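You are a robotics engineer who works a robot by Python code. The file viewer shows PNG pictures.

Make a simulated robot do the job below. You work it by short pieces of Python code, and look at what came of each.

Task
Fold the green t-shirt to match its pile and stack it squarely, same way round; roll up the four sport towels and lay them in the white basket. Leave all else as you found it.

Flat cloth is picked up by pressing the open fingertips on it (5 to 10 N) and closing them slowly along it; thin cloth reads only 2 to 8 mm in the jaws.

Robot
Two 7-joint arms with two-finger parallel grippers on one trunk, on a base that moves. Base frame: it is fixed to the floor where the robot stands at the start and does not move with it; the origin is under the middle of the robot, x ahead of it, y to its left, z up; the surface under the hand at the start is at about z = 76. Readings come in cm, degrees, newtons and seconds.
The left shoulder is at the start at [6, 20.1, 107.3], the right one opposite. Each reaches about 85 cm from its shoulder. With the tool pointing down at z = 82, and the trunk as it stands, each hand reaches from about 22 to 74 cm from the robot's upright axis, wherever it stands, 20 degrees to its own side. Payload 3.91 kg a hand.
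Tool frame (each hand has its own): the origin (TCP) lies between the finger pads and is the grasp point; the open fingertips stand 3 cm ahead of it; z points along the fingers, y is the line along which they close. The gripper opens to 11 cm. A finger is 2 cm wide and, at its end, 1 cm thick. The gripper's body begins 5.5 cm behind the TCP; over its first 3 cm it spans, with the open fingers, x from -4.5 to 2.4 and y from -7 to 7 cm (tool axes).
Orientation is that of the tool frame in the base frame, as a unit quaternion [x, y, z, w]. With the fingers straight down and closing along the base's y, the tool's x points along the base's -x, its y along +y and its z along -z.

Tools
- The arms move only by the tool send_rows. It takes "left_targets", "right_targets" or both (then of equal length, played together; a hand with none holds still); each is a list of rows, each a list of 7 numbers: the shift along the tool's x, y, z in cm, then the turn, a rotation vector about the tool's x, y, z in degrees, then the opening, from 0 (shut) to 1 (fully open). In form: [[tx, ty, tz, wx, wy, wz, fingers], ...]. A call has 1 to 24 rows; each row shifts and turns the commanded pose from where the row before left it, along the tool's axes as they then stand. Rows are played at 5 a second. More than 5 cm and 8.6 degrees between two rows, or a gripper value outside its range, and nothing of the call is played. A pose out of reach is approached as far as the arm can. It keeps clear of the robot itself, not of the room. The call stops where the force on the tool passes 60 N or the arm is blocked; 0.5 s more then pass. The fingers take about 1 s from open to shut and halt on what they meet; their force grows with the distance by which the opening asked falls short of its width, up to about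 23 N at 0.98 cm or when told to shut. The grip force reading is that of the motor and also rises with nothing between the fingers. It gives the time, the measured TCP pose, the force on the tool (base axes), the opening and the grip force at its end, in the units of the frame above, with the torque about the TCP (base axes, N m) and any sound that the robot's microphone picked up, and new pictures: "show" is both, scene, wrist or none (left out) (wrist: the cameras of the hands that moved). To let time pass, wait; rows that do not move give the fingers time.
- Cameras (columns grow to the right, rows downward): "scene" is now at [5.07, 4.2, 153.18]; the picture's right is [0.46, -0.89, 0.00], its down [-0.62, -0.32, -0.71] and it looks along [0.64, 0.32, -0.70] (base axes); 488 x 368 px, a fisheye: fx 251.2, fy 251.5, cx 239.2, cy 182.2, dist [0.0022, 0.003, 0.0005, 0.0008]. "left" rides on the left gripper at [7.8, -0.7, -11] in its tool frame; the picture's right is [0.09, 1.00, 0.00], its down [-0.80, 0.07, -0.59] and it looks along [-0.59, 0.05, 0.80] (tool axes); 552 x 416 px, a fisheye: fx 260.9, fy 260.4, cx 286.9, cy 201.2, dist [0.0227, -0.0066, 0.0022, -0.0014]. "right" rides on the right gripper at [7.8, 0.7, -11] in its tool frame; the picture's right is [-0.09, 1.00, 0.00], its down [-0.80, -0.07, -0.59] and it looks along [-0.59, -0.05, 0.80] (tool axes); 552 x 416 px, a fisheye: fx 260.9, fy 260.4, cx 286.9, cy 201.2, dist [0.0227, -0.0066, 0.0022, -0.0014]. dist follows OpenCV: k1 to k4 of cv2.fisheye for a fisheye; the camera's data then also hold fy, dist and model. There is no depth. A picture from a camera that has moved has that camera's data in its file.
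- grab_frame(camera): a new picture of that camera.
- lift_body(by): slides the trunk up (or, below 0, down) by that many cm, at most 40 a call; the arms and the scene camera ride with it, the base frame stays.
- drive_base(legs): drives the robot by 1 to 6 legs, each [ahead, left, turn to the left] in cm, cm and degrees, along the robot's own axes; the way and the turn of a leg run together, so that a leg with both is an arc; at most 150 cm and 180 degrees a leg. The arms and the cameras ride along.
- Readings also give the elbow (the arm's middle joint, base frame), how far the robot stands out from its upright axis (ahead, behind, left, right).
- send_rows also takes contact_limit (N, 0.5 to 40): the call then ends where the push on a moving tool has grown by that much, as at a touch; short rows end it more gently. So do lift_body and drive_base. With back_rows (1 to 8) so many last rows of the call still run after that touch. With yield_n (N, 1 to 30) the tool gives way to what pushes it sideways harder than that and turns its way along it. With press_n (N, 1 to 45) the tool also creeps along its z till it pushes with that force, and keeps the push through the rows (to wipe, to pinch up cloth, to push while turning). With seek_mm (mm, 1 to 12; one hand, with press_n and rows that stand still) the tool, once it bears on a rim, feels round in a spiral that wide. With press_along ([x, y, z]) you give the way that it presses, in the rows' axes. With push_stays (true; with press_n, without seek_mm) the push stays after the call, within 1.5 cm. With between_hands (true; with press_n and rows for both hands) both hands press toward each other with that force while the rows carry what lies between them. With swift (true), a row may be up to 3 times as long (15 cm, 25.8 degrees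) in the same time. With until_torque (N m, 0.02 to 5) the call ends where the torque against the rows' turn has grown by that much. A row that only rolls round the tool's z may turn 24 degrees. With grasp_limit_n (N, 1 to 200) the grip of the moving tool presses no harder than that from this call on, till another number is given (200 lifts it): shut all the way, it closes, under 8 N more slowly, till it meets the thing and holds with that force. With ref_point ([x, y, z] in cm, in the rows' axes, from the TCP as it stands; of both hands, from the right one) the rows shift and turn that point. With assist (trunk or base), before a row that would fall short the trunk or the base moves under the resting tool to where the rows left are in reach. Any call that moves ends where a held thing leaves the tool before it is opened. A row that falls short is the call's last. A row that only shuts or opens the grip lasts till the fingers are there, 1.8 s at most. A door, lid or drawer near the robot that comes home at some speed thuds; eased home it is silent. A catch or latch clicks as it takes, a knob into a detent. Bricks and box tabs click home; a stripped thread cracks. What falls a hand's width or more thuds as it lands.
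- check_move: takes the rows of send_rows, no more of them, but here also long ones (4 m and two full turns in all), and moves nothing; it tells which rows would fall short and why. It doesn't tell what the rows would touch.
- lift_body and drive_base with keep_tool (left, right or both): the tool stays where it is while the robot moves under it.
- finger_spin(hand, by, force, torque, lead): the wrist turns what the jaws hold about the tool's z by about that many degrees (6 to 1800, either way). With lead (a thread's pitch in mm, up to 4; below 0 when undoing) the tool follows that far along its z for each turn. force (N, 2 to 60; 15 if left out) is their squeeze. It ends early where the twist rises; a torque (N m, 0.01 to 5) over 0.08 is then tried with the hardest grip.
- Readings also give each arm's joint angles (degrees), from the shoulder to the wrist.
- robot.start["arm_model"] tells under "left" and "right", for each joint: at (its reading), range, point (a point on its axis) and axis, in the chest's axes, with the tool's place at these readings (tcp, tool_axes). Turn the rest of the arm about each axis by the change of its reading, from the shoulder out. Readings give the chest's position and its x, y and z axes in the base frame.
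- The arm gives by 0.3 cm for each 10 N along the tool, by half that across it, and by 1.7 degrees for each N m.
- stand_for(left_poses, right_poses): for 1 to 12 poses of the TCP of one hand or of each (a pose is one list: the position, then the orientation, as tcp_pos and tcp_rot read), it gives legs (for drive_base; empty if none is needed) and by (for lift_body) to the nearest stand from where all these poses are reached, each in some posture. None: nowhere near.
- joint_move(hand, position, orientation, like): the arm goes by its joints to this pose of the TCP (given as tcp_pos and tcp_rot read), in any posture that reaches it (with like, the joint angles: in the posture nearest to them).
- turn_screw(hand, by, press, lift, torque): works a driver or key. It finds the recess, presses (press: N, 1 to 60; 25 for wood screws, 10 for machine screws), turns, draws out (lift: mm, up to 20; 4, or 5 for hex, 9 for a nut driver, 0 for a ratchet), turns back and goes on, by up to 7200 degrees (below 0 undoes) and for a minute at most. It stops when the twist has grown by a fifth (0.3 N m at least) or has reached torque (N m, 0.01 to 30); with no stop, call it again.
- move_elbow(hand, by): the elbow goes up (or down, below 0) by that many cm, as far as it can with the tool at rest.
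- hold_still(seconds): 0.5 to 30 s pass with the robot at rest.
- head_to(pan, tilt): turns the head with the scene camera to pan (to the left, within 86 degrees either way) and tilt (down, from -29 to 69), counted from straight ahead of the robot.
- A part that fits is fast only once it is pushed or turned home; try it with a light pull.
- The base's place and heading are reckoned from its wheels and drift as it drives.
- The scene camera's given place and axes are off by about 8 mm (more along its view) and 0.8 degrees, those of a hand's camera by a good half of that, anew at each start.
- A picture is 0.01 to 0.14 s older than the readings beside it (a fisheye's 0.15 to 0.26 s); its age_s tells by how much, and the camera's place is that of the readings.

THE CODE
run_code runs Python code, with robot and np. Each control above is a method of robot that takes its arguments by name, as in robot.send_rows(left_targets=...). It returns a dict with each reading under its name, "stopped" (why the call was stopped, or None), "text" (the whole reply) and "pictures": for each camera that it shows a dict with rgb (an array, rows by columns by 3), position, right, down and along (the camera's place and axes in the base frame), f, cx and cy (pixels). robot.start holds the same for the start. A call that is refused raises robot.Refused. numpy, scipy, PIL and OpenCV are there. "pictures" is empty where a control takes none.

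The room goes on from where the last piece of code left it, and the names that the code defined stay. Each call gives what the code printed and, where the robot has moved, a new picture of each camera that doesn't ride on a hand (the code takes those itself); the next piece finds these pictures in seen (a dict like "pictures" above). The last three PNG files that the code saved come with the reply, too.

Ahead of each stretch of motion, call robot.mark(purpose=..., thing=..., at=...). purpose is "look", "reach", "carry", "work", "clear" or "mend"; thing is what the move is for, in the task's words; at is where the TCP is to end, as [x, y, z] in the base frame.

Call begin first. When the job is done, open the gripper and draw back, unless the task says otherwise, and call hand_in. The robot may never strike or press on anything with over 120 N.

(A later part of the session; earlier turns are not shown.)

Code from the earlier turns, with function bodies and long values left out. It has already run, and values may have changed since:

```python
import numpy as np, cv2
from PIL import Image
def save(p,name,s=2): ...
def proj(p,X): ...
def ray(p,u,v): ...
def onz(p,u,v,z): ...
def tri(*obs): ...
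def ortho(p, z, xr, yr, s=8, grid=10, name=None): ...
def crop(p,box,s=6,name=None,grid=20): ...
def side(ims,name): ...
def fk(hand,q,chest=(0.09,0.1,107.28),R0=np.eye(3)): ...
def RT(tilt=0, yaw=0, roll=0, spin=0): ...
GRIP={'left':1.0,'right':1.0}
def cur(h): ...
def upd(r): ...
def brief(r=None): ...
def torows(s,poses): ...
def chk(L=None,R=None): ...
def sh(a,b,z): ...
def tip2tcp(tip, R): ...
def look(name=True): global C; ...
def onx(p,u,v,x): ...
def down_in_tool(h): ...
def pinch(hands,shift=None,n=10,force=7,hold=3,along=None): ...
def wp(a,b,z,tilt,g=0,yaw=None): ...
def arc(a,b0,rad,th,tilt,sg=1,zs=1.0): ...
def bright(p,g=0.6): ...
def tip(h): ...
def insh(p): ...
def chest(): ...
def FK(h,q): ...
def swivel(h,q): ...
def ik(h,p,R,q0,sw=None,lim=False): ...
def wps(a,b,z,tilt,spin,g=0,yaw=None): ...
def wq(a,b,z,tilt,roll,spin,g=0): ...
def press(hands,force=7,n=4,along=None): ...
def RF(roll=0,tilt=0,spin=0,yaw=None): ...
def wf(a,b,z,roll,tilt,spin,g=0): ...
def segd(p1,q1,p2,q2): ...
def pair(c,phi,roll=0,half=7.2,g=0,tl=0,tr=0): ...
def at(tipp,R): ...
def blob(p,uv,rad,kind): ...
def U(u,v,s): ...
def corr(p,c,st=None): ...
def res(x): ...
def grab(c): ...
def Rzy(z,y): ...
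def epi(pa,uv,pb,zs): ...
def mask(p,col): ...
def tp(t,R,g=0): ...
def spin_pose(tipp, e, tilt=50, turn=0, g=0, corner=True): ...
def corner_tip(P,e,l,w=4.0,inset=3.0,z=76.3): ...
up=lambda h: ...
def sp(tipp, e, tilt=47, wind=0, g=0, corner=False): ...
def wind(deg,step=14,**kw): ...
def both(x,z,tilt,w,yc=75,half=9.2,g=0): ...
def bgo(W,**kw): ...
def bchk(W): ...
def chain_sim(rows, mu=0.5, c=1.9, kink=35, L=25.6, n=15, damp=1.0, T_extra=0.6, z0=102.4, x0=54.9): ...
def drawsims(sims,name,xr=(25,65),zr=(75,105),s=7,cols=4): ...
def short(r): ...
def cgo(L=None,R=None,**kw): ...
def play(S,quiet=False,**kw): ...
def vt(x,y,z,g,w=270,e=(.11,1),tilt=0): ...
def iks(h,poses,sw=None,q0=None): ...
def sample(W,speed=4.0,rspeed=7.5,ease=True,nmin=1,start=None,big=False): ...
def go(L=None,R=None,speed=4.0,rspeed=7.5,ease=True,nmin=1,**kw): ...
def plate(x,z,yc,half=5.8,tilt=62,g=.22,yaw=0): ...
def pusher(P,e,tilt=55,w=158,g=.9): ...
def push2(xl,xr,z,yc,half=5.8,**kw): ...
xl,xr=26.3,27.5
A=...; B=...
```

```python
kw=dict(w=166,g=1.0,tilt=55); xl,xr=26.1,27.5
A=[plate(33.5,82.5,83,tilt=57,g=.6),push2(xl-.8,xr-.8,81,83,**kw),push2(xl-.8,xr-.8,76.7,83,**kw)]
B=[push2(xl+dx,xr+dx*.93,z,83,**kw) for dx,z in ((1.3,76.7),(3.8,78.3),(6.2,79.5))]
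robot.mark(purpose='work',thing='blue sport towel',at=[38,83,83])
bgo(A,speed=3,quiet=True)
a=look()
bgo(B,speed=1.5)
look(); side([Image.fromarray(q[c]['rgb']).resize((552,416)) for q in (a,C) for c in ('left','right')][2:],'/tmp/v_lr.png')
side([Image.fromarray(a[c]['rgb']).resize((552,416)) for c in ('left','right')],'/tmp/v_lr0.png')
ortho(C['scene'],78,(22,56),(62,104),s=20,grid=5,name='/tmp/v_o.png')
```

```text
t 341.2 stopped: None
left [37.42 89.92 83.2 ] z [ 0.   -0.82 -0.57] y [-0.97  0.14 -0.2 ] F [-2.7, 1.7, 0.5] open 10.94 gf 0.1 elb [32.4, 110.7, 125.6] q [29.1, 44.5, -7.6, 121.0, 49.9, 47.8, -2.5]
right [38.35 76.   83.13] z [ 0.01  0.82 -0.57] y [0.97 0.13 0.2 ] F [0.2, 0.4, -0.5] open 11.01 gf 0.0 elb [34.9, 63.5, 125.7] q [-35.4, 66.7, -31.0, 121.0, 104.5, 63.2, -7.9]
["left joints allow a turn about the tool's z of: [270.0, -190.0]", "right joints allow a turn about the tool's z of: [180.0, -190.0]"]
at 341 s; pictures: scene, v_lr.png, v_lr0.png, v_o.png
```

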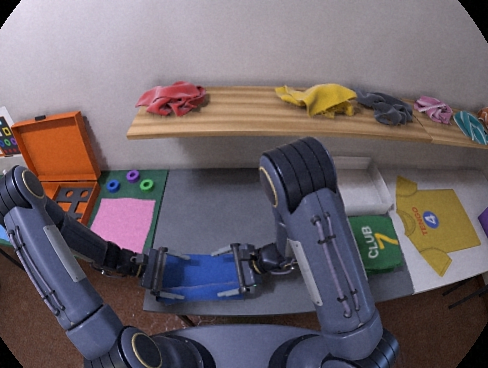

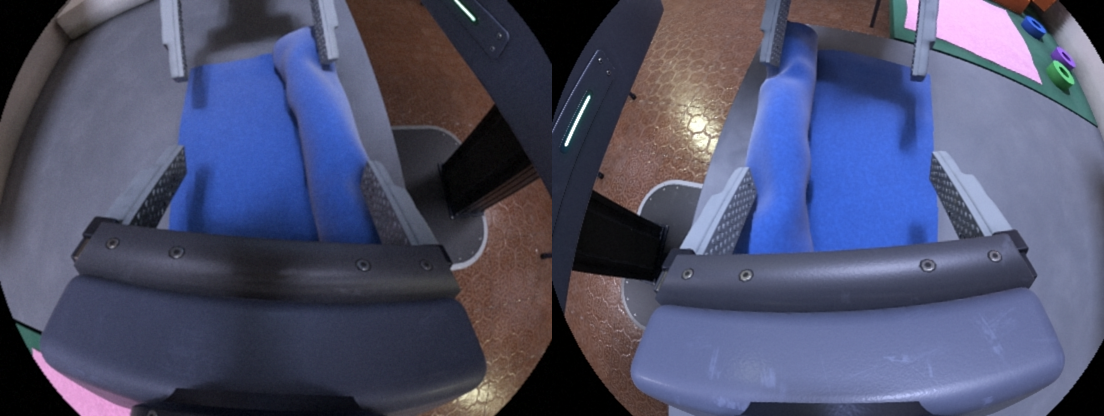

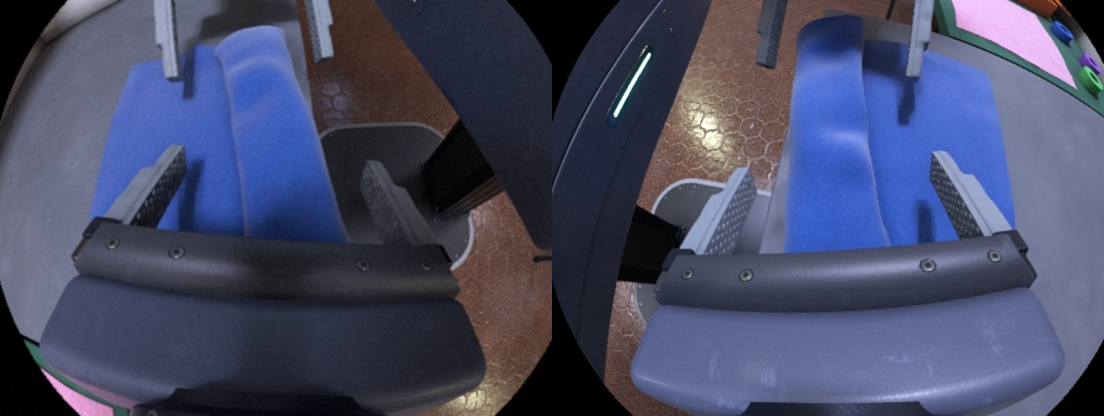

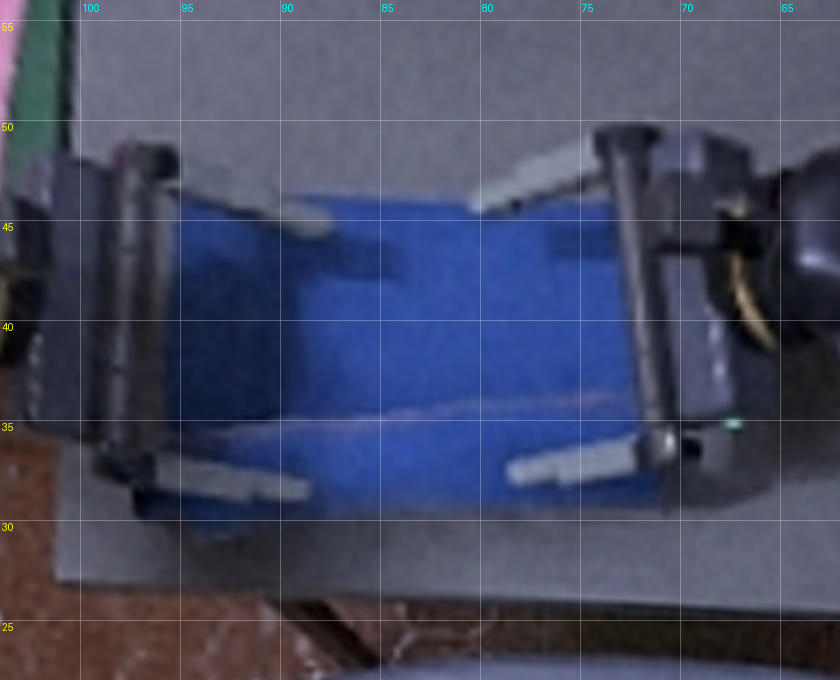

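```python
B=[push2(35.3,36.0,79.3,83,**kw),push2(38.2,38.3,78.4,83,**kw)]
bgo(B,speed=1.5,quiet=True)
look(); side([Image.fromarray(C[c]['rgb']).resize((736,555)) for c in ('left','right')],'/tmp/w_lr.png')
ortho(C['scene'],78,(22,56),(62,104),s=20,grid=5,name='/tmp/w_o.png')
```

```text
at 343 s; pictures: scene, w_lr.png, w_o.png
```

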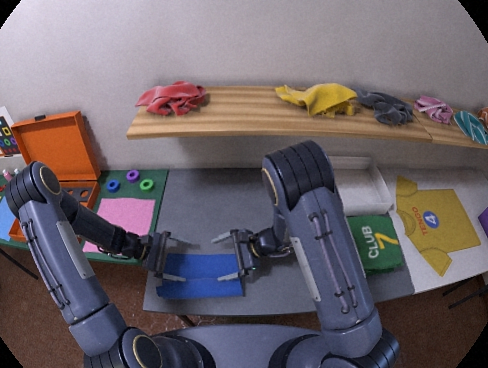

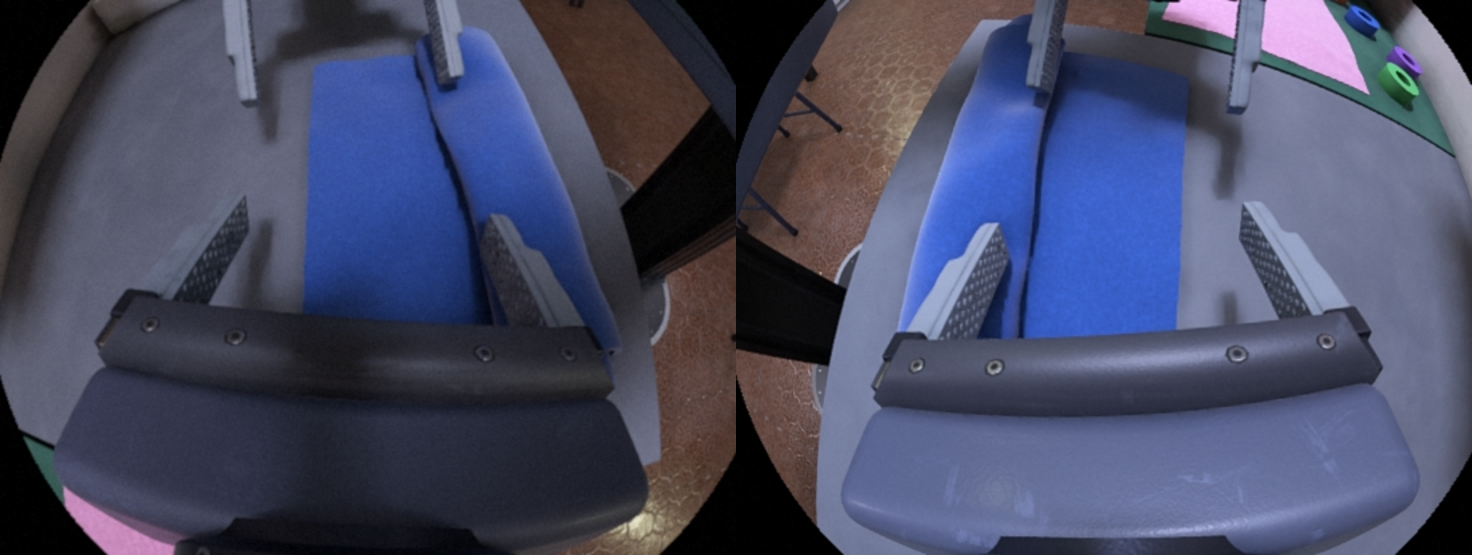

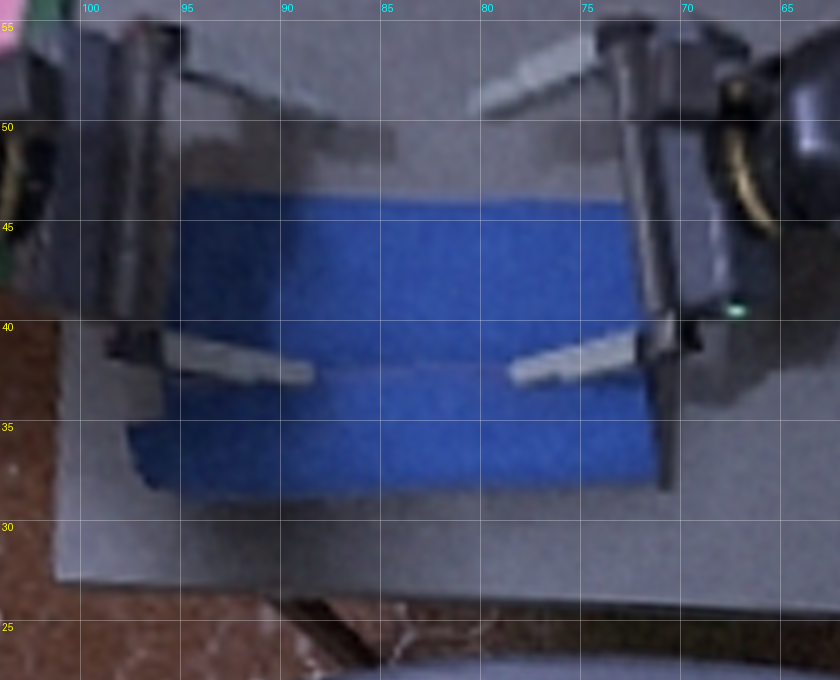

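```python
def stroke(xl,xr,yc,dl=0,dz=0,full=True,half=5.8,kw=dict(w=166,g=1.0,tilt=55),lift=True,zl=81.3):
    W=[]
    if lift:
        x0=(cur('left')[0][0]+cur('right')[0][0])/2-5.3
        W+=[push2(x0-1.2,x0-1.2,zl-.3+dz,yc,half,**kw)]
    W+=[push2(xl+.2,xr+.2,zl+dz,yc,half,**kw),push2(xl-1.2,xr-1.2,79+dz,yc,half,**kw),push2(xl-.9,xr-.9,76.8,yc,half,**kw)]
    pts=((1.3,76.7),(3.8,78.3),(6.2,79.5+dz),(8.8,79.3+dz),(11.3,78.6+dz))
    if not full: pts=pts[:4]
    W+=[push2(xl+dx*(1+dl),xr+dx*(1-dl),z,yc,half,**kw) for dx,z in pts]
    return W
W=stroke(31.2,31.8,83.3,dl=.06,dz=.2)
bgo(W,speed=2.0)
look(); side([Image.fromarray(C[c]['rgb']).resize((736,555)) for c in ('left','right')],'/tmp/x_lr.png')
ortho(C['scene'],78,(26,60),(62,104),s=20,grid=5,name='/tmp/x_o.png')
```

```text
t 346.3 stopped: None
left [48.28 90.29 82.38] z [-0.   -0.82 -0.57] y [-0.97  0.14 -0.2 ] F [-3.0, 1.5, 0.3] open 10.94 gf 0.0 elb [36.3, 107.9, 123.2] q [21.7, 52.0, -8.5, 99.9, 48.0, 56.3, 12.8]
right [47.55 76.34 82.43] z [-0.    0.82 -0.57] y [0.97 0.14 0.2 ] F [-0.2, 0.2, -0.1] open 11.01 gf 0.0 elb [36.6, 63.1, 123.3] q [-31.9, 70.6, -33.2, 102.0, 94.9, 64.1, 8.0]
["left joints allow a turn about the tool's z of: [270.0, -170.0]", "right joints allow a turn about the tool's z of: [160.0, -180.0]"]
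at 346 s; pictures: scene, x_lr.png, x_o.png
```

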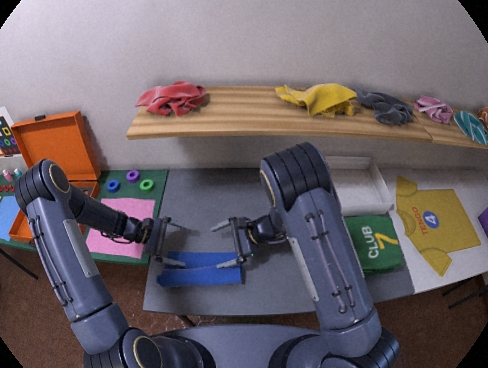

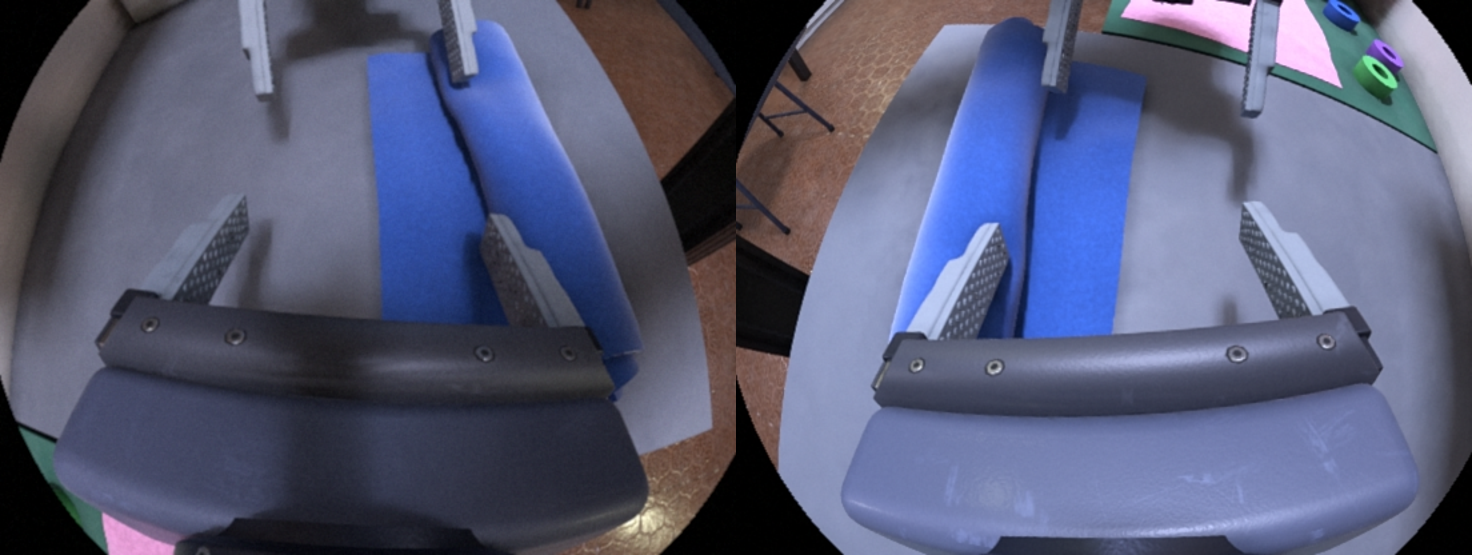

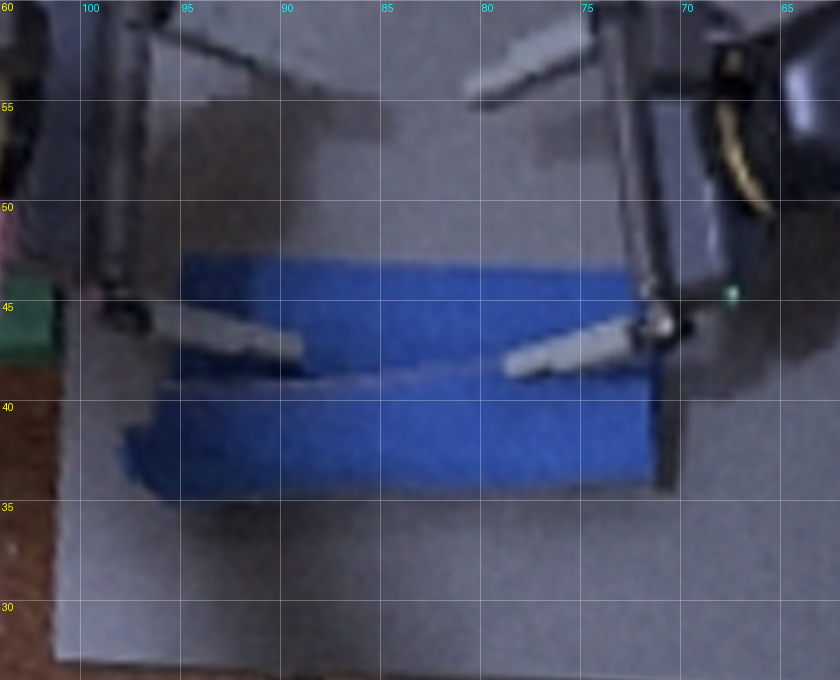

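```python
def stroke(xl,xr,yc,pts,dl=0,half=5.8,kw=dict(w=166,g=1.0,tilt=55),lift=True,zl=81.3):
    W=[]
    if lift:
        x0=(cur('left')[0][0]+cur('right')[0][0])/2-5.3
        W+=[push2(x0-1.0,x0-1.0,zl-.3,yc,half,**kw)]
    W+=[push2(xl+.2,xr+.2,zl,yc,half,**kw),push2(xl-1.2,xr-1.2,79,yc,half,**kw),push2(xl-.9,xr-.9,76.8,yc,half,**kw)]
    W+=[push2(xl+dx*(1+dl),xr+dx*(1-dl),z,yc,half,**kw) for dx,z in pts]
    return W
PT=((1.3,76.7),(3.8,78.0),(6.2,78.8),(8.8,78.8),(11.3,78.5))
W=stroke(35.3,35.8,83.5,PT,dl=.05)
bgo(W,speed=2.0)
look(); side([Image.fromarray(C[c]['rgb']).resize((736,555)) for c in ('left','right')],'/tmp/y_lr.png')
ortho(C['scene'],78,(26,60),(62,104),s=20,grid=5,name='/tmp/y_o.png')
```

```text
t 349.7 stopped: None
left [52.29 90.35 82.12] z [-0.   -0.82 -0.57] y [-0.97  0.14 -0.2 ] F [-2.9, 1.6, 0.6] open 10.94 gf 0.1 elb [37.8, 106.7, 121.8] q [19.5, 55.5, -9.5, 91.1, 47.7, 60.0, 17.8]
right [51.58 76.59 82.12] z [ 0.    0.82 -0.58] y [0.97 0.14 0.2 ] F [-0.2, 0.4, -0.2] open 11.01 gf 0.1 elb [37.6, 62.8, 121.9] q [-29.9, 72.9, -33.5, 92.9, 91.5, 64.3, 15.4]
["left joints allow a turn about the tool's z of: [260.0, -160.0]", "right joints allow a turn about the tool's z of: [150.0, -190.0]"]
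at 350 s; pictures: scene, y_lr.png, y_o.png
```

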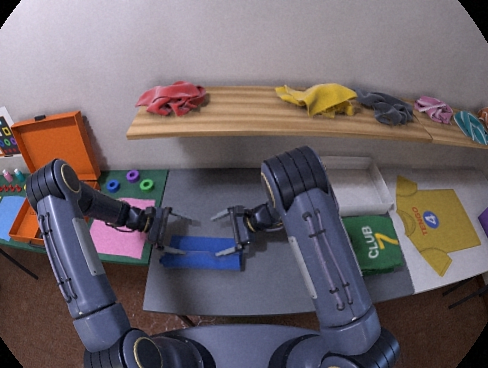

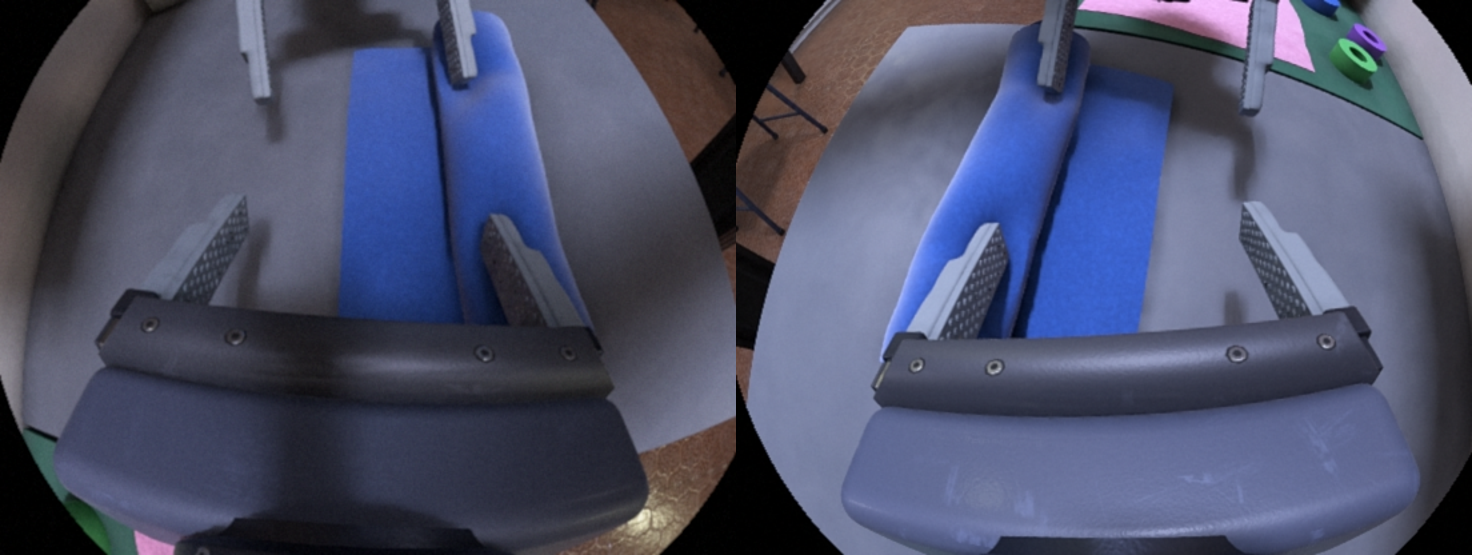

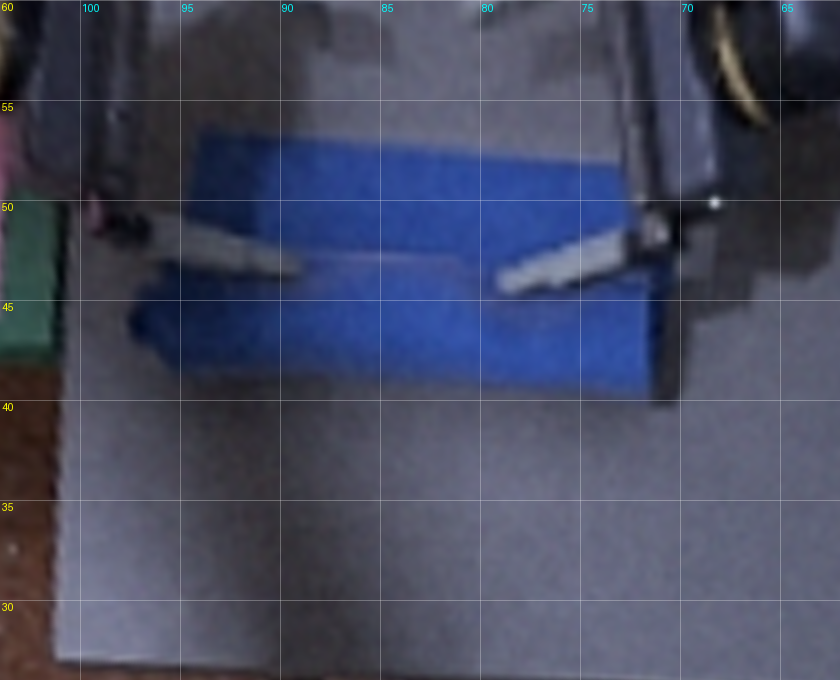

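```python
kw=dict(w=155,g=1.0,tilt=55)
PT=((1.4,76.55),(3.6,78.5),(5.7,80.1),(8,80.4),(10.8,79.6))
W=stroke(41.4,40.6,83.2,PT,dl=0,kw=kw)
bgo(W,speed=1.8)
look(); side([Image.fromarray(C[c]['rgb']).resize((736,555)) for c in ('left','right')],'/tmp/z_lr.png')
ortho(C['scene'],78,(32,66),(62,104),s=20,grid=5,name='/tmp/z_o.png')
```

```text
t 353.4 stopped: None
left [56.77 89.63 83.93] z [ 0.   -0.82 -0.58] y [-0.91  0.24 -0.34] F [-2.7, 1.8, 0.2] open 10.94 gf 0.1 elb [38.5, 105.9, 121.4] q [17.9, 57.0, -7.3, 82.4, 44.9, 62.6, 15.6]
right [56.01 76.79 83.95] z [-0.    0.82 -0.57] y [0.91 0.24 0.34] F [-0.3, 0.3, -0.5] open 11.01 gf 0.0 elb [37.9, 62.9, 121.2] q [-29.3, 74.1, -35.9, 83.1, 87.9, 67.2, 13.5]
["left joints allow a turn about the tool's z of: [250.0, -170.0]", "right joints allow a turn about the tool's z of: [150.0, -190.0]"]
at 353 s; pictures: scene, z_lr.png, z_o.png
```

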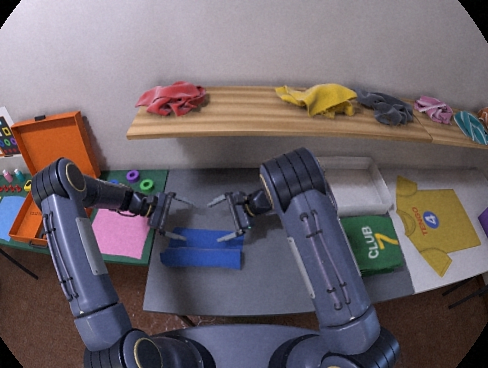

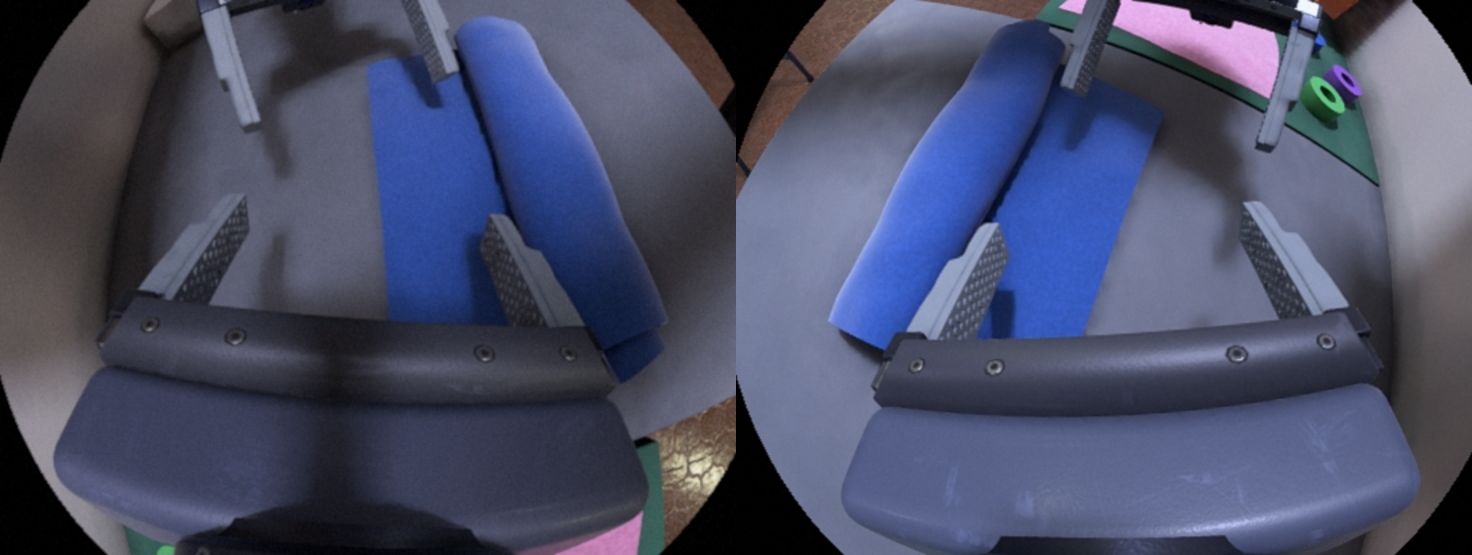

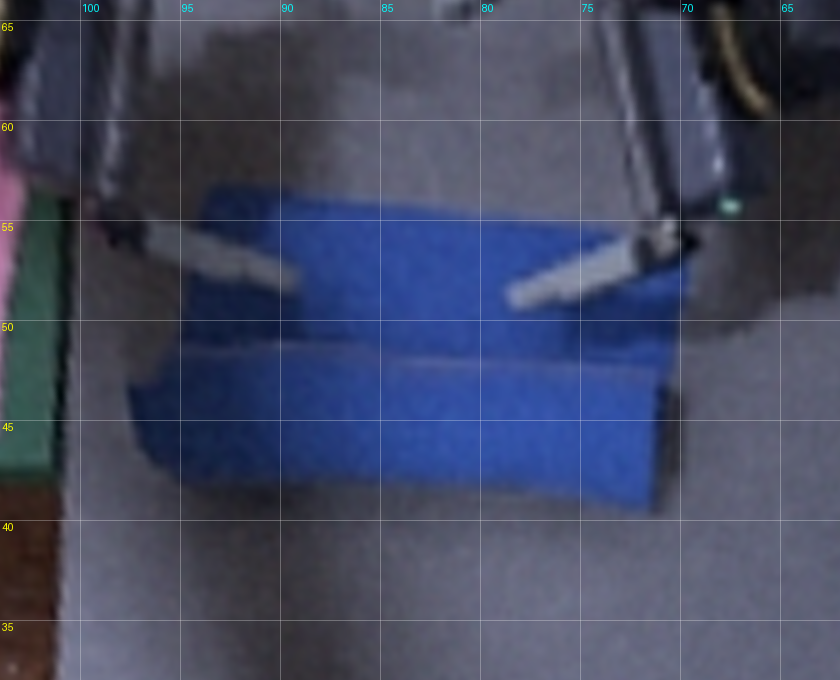

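```python
ims=[ortho(C[c],76.35,(36,64),(64,102),s=13,grid=5) for c in ('left','right','scene')]
side(ims,'/tmp/aa_o.png')
def edge_pts(p,col,ys,xr,z):
    m=mask(p,col); out=[]
    for y in ys:
        xs=np.arange(xr[0],xr[1],.05); uv=proj(p,np.stack([xs,np.full_like(xs,y),np.full_like(xs,z)],1))
        ok=(uv[:,0]>=0)&(uv[:,0]<m.shape[1]-1)&(uv[:,1]>=0)&(uv[:,1]<m.shape[0]-1)
        v=np.zeros(len(xs),bool); v[ok]=m[np.round(uv[ok,1]).astype(int),np.round(uv[ok,0]).astype(int)]
        out.append((y,round(xs[v].min(),2),round(xs[v].max(),2)) if v.any() else (y,None,None))
    return out
for c in C: print(c,edge_pts(C[c],'blue',(74,77,82,87,90),(36,62),76.35))
```

```text
scene [(74, np.float64(41.45), np.float64(55.6)), (77, np.float64(41.9), np.float64(55.75)), (82, np.float64(42.4), np.float64(56.35)), (87, np.float64(42.8), np.float64(56.9)), (90, np.float64(42.45), np.float64(57.35))]
left [(74, np.float64(41.9), np.float64(56.1)), (77, np.float64(41.7), np.float64(56.45)), (82, np.float64(41.8), np.float64(56.9)), (87, np.float64(42.15), np.float64(57.5)), (90, np.float64(42.3), np.float64(57.95))]
right [(74, np.float64(41.35), np.float64(53.65)), (77, np.float64(41.85), np.float64(56.5)), (82, np.float64(41.85), np.float64(57.0)), (87, np.float64(42.25), np.float64(57.6)), (90, np.float64(42.7), np.float64(57.95))]
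at 353 s; pictures: aa_o.png
```

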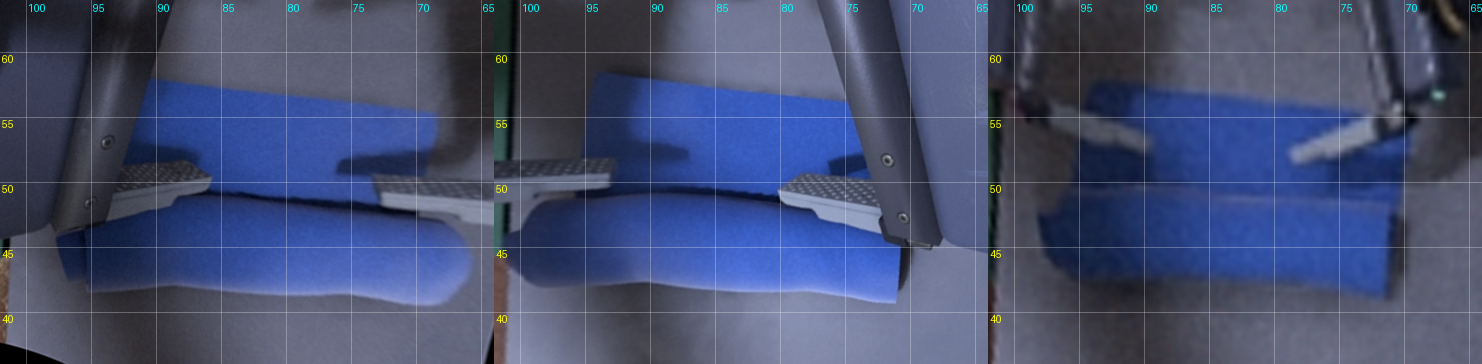

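```python
def gpose(c,yaw,s,z,g,half=7.0,tilt=48,w=180):
    a=np.radians(yaw); f=np.array([np.cos(a),np.sin(a)]); u=np.array([-f[1],f[0]]); q=np.array(c)+s*f
    return sp((*(q+half*u),z),-u,tilt,w,g,True),sp((*(q-half*u),z),u,tilt,w,g,True)
hc=(56.9,81.4); hy=-6.4
W=[gpose(hc,hy,-1.5,80,.4,w=174),gpose(hc,hy,-2.1,76.6,.275)]
robot.mark(purpose='reach',thing='blue sport towel',at=[54.8,81.6,79])
bgo(W,speed=2.0,nmin=6,quiet=True)
r=press(['left','right'],force=6,n=3); brief(r); print(tip('left'),tip('right'))
look(); side([Image.fromarray(C[c]['rgb']).resize((736,555)) for c in ('left','right')],'/tmp/ab_lr.png')
```

```text
t 356.4 stopped: None
left [55.83 90.22 79.02] z [-0.09 -0.74 -0.66] y [-0.99  0.12 -0.  ] F [-2.8, 2.3, 7.1] open 2.11 gf 1.3 elb [40.7, 103.2, 119.0] q [13.6, 63.1, -14.2, 78.6, 43.1, 62.5, 36.2]
right [53.82 73.05 78.97] z [ 0.09  0.74 -0.67] y [ 0.99 -0.11  0.01] F [-0.3, 0.3, 7.4] open 2.98 gf 0.1 elb [38.3, 62.8, 120.4] q [-28.5, 75.5, -36.5, 91.5, 93.9, 59.4, 30.5]
["left joints allow a turn about the tool's z of: [270.0, -150.0]", "right joints allow a turn about the tool's z of: [140.0, -200.0]"]
[55.64 88.59 76.35] [54.03 74.68 76.3 ]
at 357 s; pictures: scene, ab_lr.png
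```

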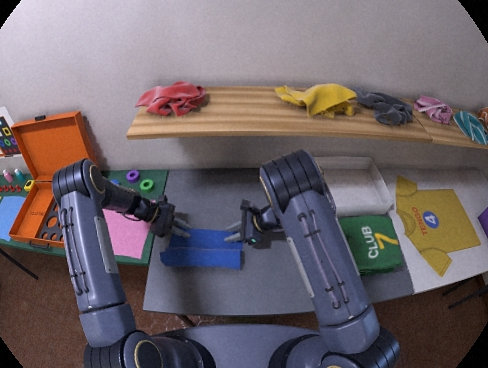

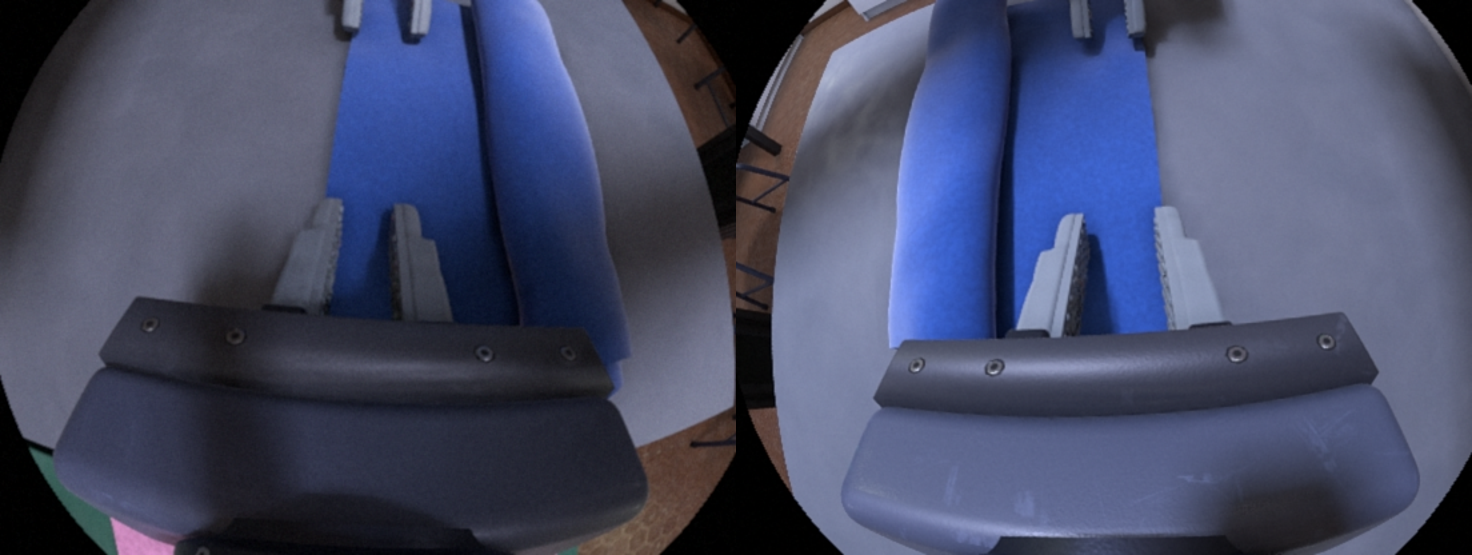

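```python
GRIP['left']=.2
pinch(['left','right'],n=7,force=7)
robot.mark(purpose='work',thing='blue sport towel',at=[40,83,82])
x0=56.9
W=[gpose(hc,hy,x-x0,z,0) for x,z in ((53.5,79.3),(50.5,82.8),(46.8,85))]
bgo(W,speed=1.6)
look(); side([Image.fromarray(C[c]['rgb']).resize((736,555)) for c in ('left','right')],'/tmp/ac_lr.png')
ortho(C['scene'],78,(28,62),(62,104),s=20,grid=5,name='/tmp/ac_o.png')
```

```text
t 364.7 stopped: None
left [55.81 90.14 79.01] z [-0.08 -0.75 -0.66] y [-0.99  0.12 -0.  ] F [-2.5, -0.7, 7.3] open 0.8 gf 11.7 elb [40.7, 103.3, 118.89] q [13.8, 63.1, -13.9, 78.6, 43.2, 62.5, 35.9]
right [53.82 73.16 79.04] z [ 0.09  0.74 -0.66] y [ 0.99 -0.11  0.01] F [0.1, 2.7, 6.8] open 0.77 gf 6.1 elb [38.3, 62.8, 120.4] q [-28.5, 75.4, -36.2, 91.4, 93.8, 59.4, 30.7]
["left joints allow a turn about the tool's z of: [270.0, -150.0]", "right joints allow a turn about the tool's z of: [140.0, -200.0]"]
t 367.0 stopped: None
left [47.75 91.   87.49] z [-0.08 -0.74 -0.67] y [-0.99  0.11 -0.  ] F [-2.3, -0.5, 0.0] open 0.77 gf 11.7 elb [34.0, 104.3, 128.6] q [11.4, 42.9, -15.9, 102.1, 41.1, 59.3, 33.6]
right [45.97 73.97 87.43] z [ 0.08  0.74 -0.67] y [ 0.99 -0.11 -0.  ] F [0.4, 2.4, -0.1] open 0.61 gf 2.4 elb [31.8, 62.6, 129.7] q [-39.6, 58.7, -38.3, 112.8, 93.2, 56.4, 29.1]
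["left joints allow a turn about the tool's z of: [290.0, -150.0]", "right joints allow a turn about the tool's z of: [140.0, -200.0]"]
at 367 s; pictures: scene, ac_lr.png, ac_o.png
```

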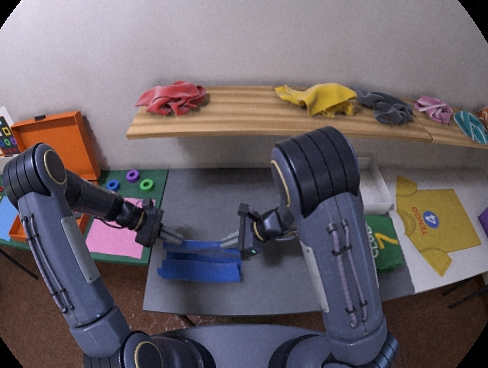

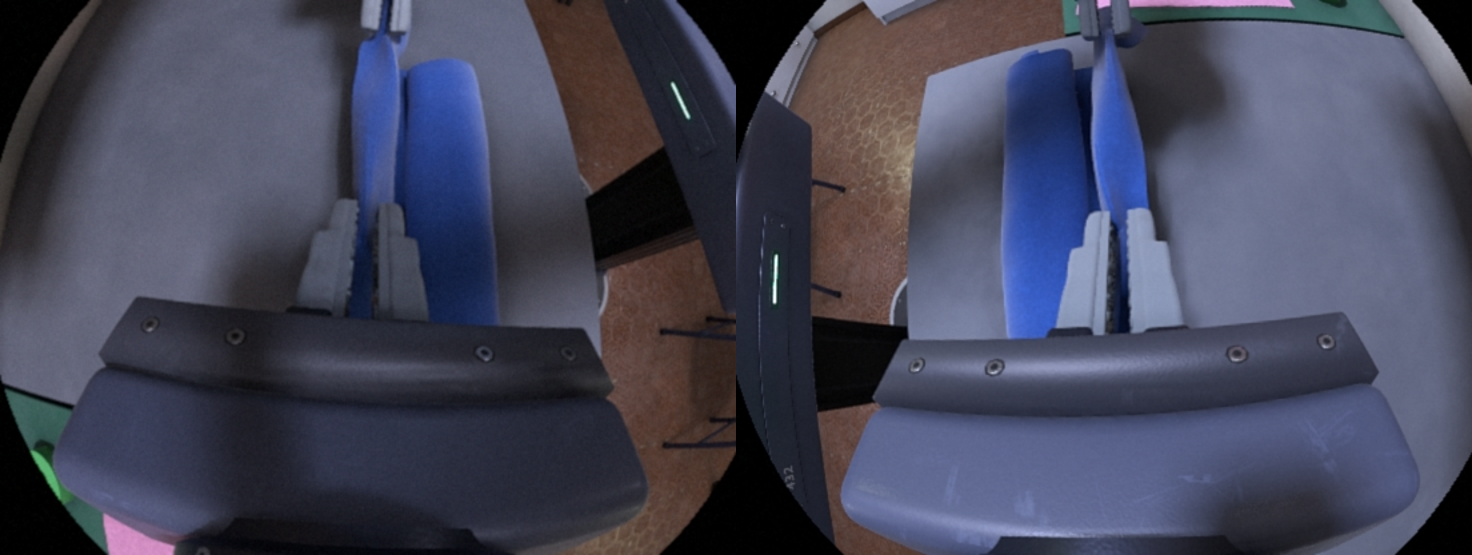

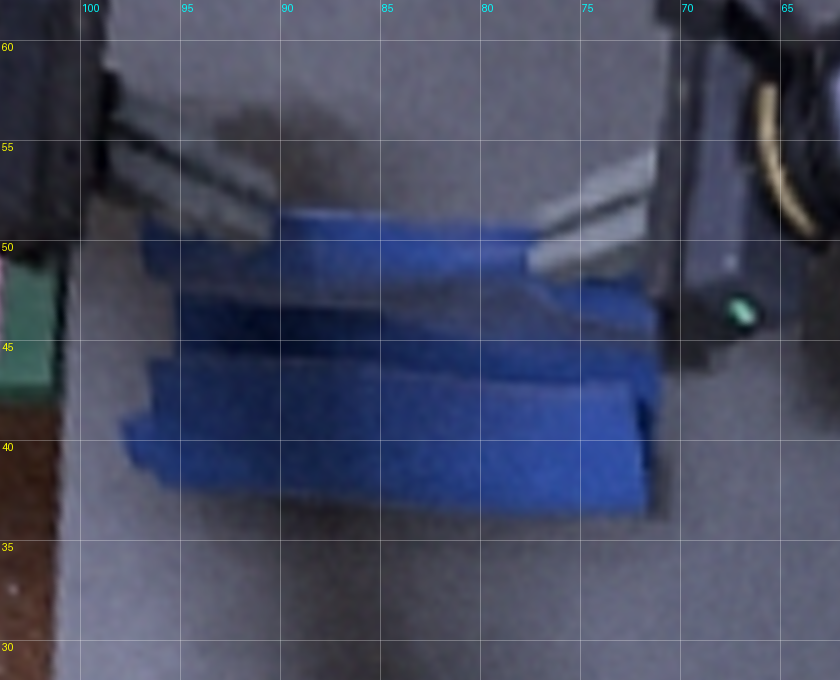

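```python
W=[gpose(hc,hy,x-x0,z,0,w=w) for x,z,w in ((43,86.6,178),(38.3,85,172),(35.4,81.8,166),(34.7,79.3,162),(35.2,77.6,160))]
bgo(W,speed=1.6)
look(); side([Image.fromarray(C[c]['rgb']).resize((736,555)) for c in ('left','right')],'/tmp/ad_lr.png')
ortho(C['scene'],78,(24,58),(62,104),s=20,grid=5,name='/tmp/ad_o.png')
```

```text
t 370.2 stopped: None
left [35.94 92.49 80.29] z [-0.09 -0.74 -0.67] y [-0.91  0.33 -0.25] F [-3.1, -1.6, 1.2] open 0.77 gf 10.7 elb [33.3, 110.4, 124.9] q [28.0, 46.4, -10.6, 118.9, 41.8, 44.0, -7.6]
right [33.99 75.28 80.2 ] z [ 0.09  0.74 -0.67] y [0.96 0.12 0.25] F [0.4, 3.6, 0.3] open 0.38 gf 22.9 elb [33.3, 68.7, 124.0] q [-43.5, 72.8, -32.5, 130.2, 122.1, 64.2, -20.5]
["left joints allow a turn about the tool's z of: [260.0, -200.0]", "right joints allow a turn about the tool's z of: [270.0, -170.0]"]
at 370 s; pictures: scene, ad_lr.png, ad_o.png
```

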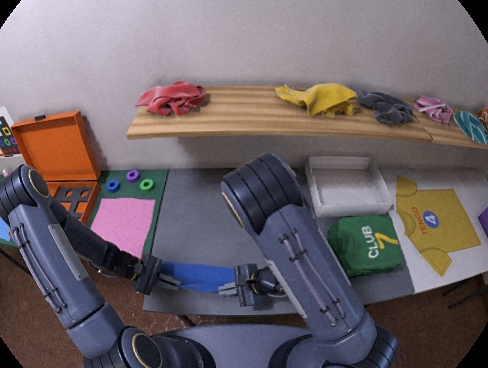

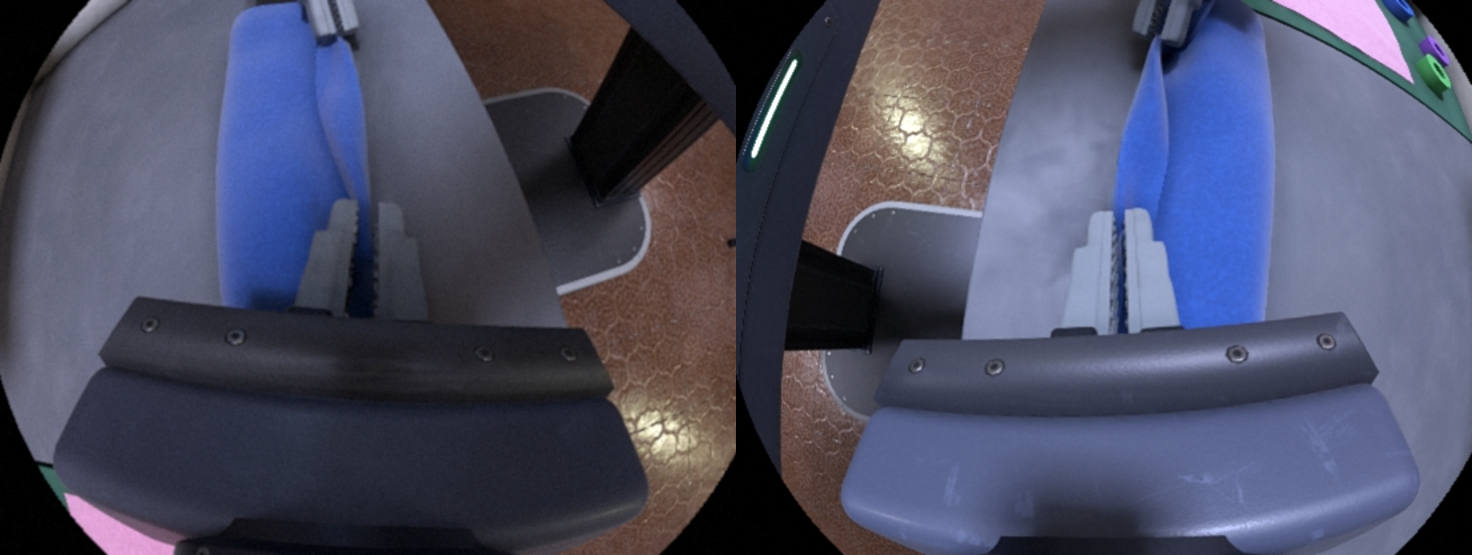

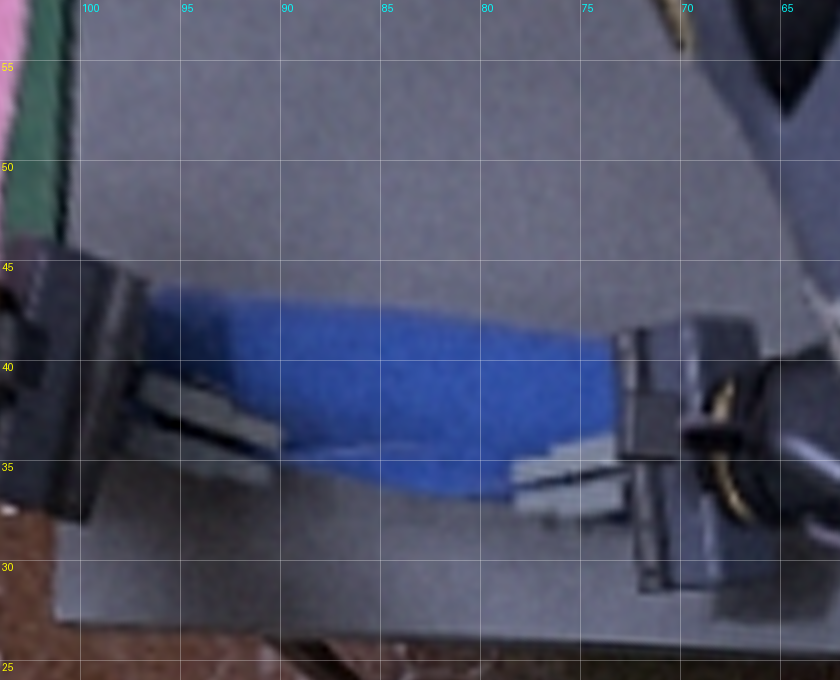

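```python
W=[gpose(hc,hy,x-x0,z,g,w=w) for x,z,w,g in ((34.3,77.6,163,.2),(33.4,77.5,168,.24),(31.6,77.6,175,.24),(31.3,79,180,.24),(32,83.5,180,.3))]
robot.mark(purpose='clear',thing='blue sport towel',at=[32,84,86])
bgo(W[:1],speed=.25,ease=False,quiet=True)
bgo(W[1:],speed=1.4)
look(); side([Image.fromarray(C[c]['rgb']).resize((736,555)) for c in ('left','right')],'/tmp/ae_lr.png')
ortho(C['scene'],78,(24,58),(62,104),s=20,grid=5,name='/tmp/ae_o.png')
```

```text
t 373.8 stopped: None
left [33.15 92.75 86.18] z [-0.08 -0.74 -0.67] y [-0.99  0.11  0.  ] F [-2.6, 1.6, 0.0] open 3.36 gf 0.1 elb [29.4, 108.1, 130.7] q [22.0, 34.6, -18.2, 126.9, 40.6, 49.5, 12.8]
right [31.18 75.67 86.16] z [ 0.08  0.74 -0.67] y [ 0.99 -0.11 -0.  ] F [0.2, 0.5, -0.1] open 3.33 gf 0.1 elb [29.6, 64.5, 131.0] q [-45.7, 57.9, -29.1, 138.9, 120.0, 55.1, 0.3]
["left joints allow a turn about the tool's z of: [290.0, -180.0]", "right joints allow a turn about the tool's z of: [210.0, -110.0]"]
at 374 s; pictures: scene, ae_lr.png, ae_o.png
```

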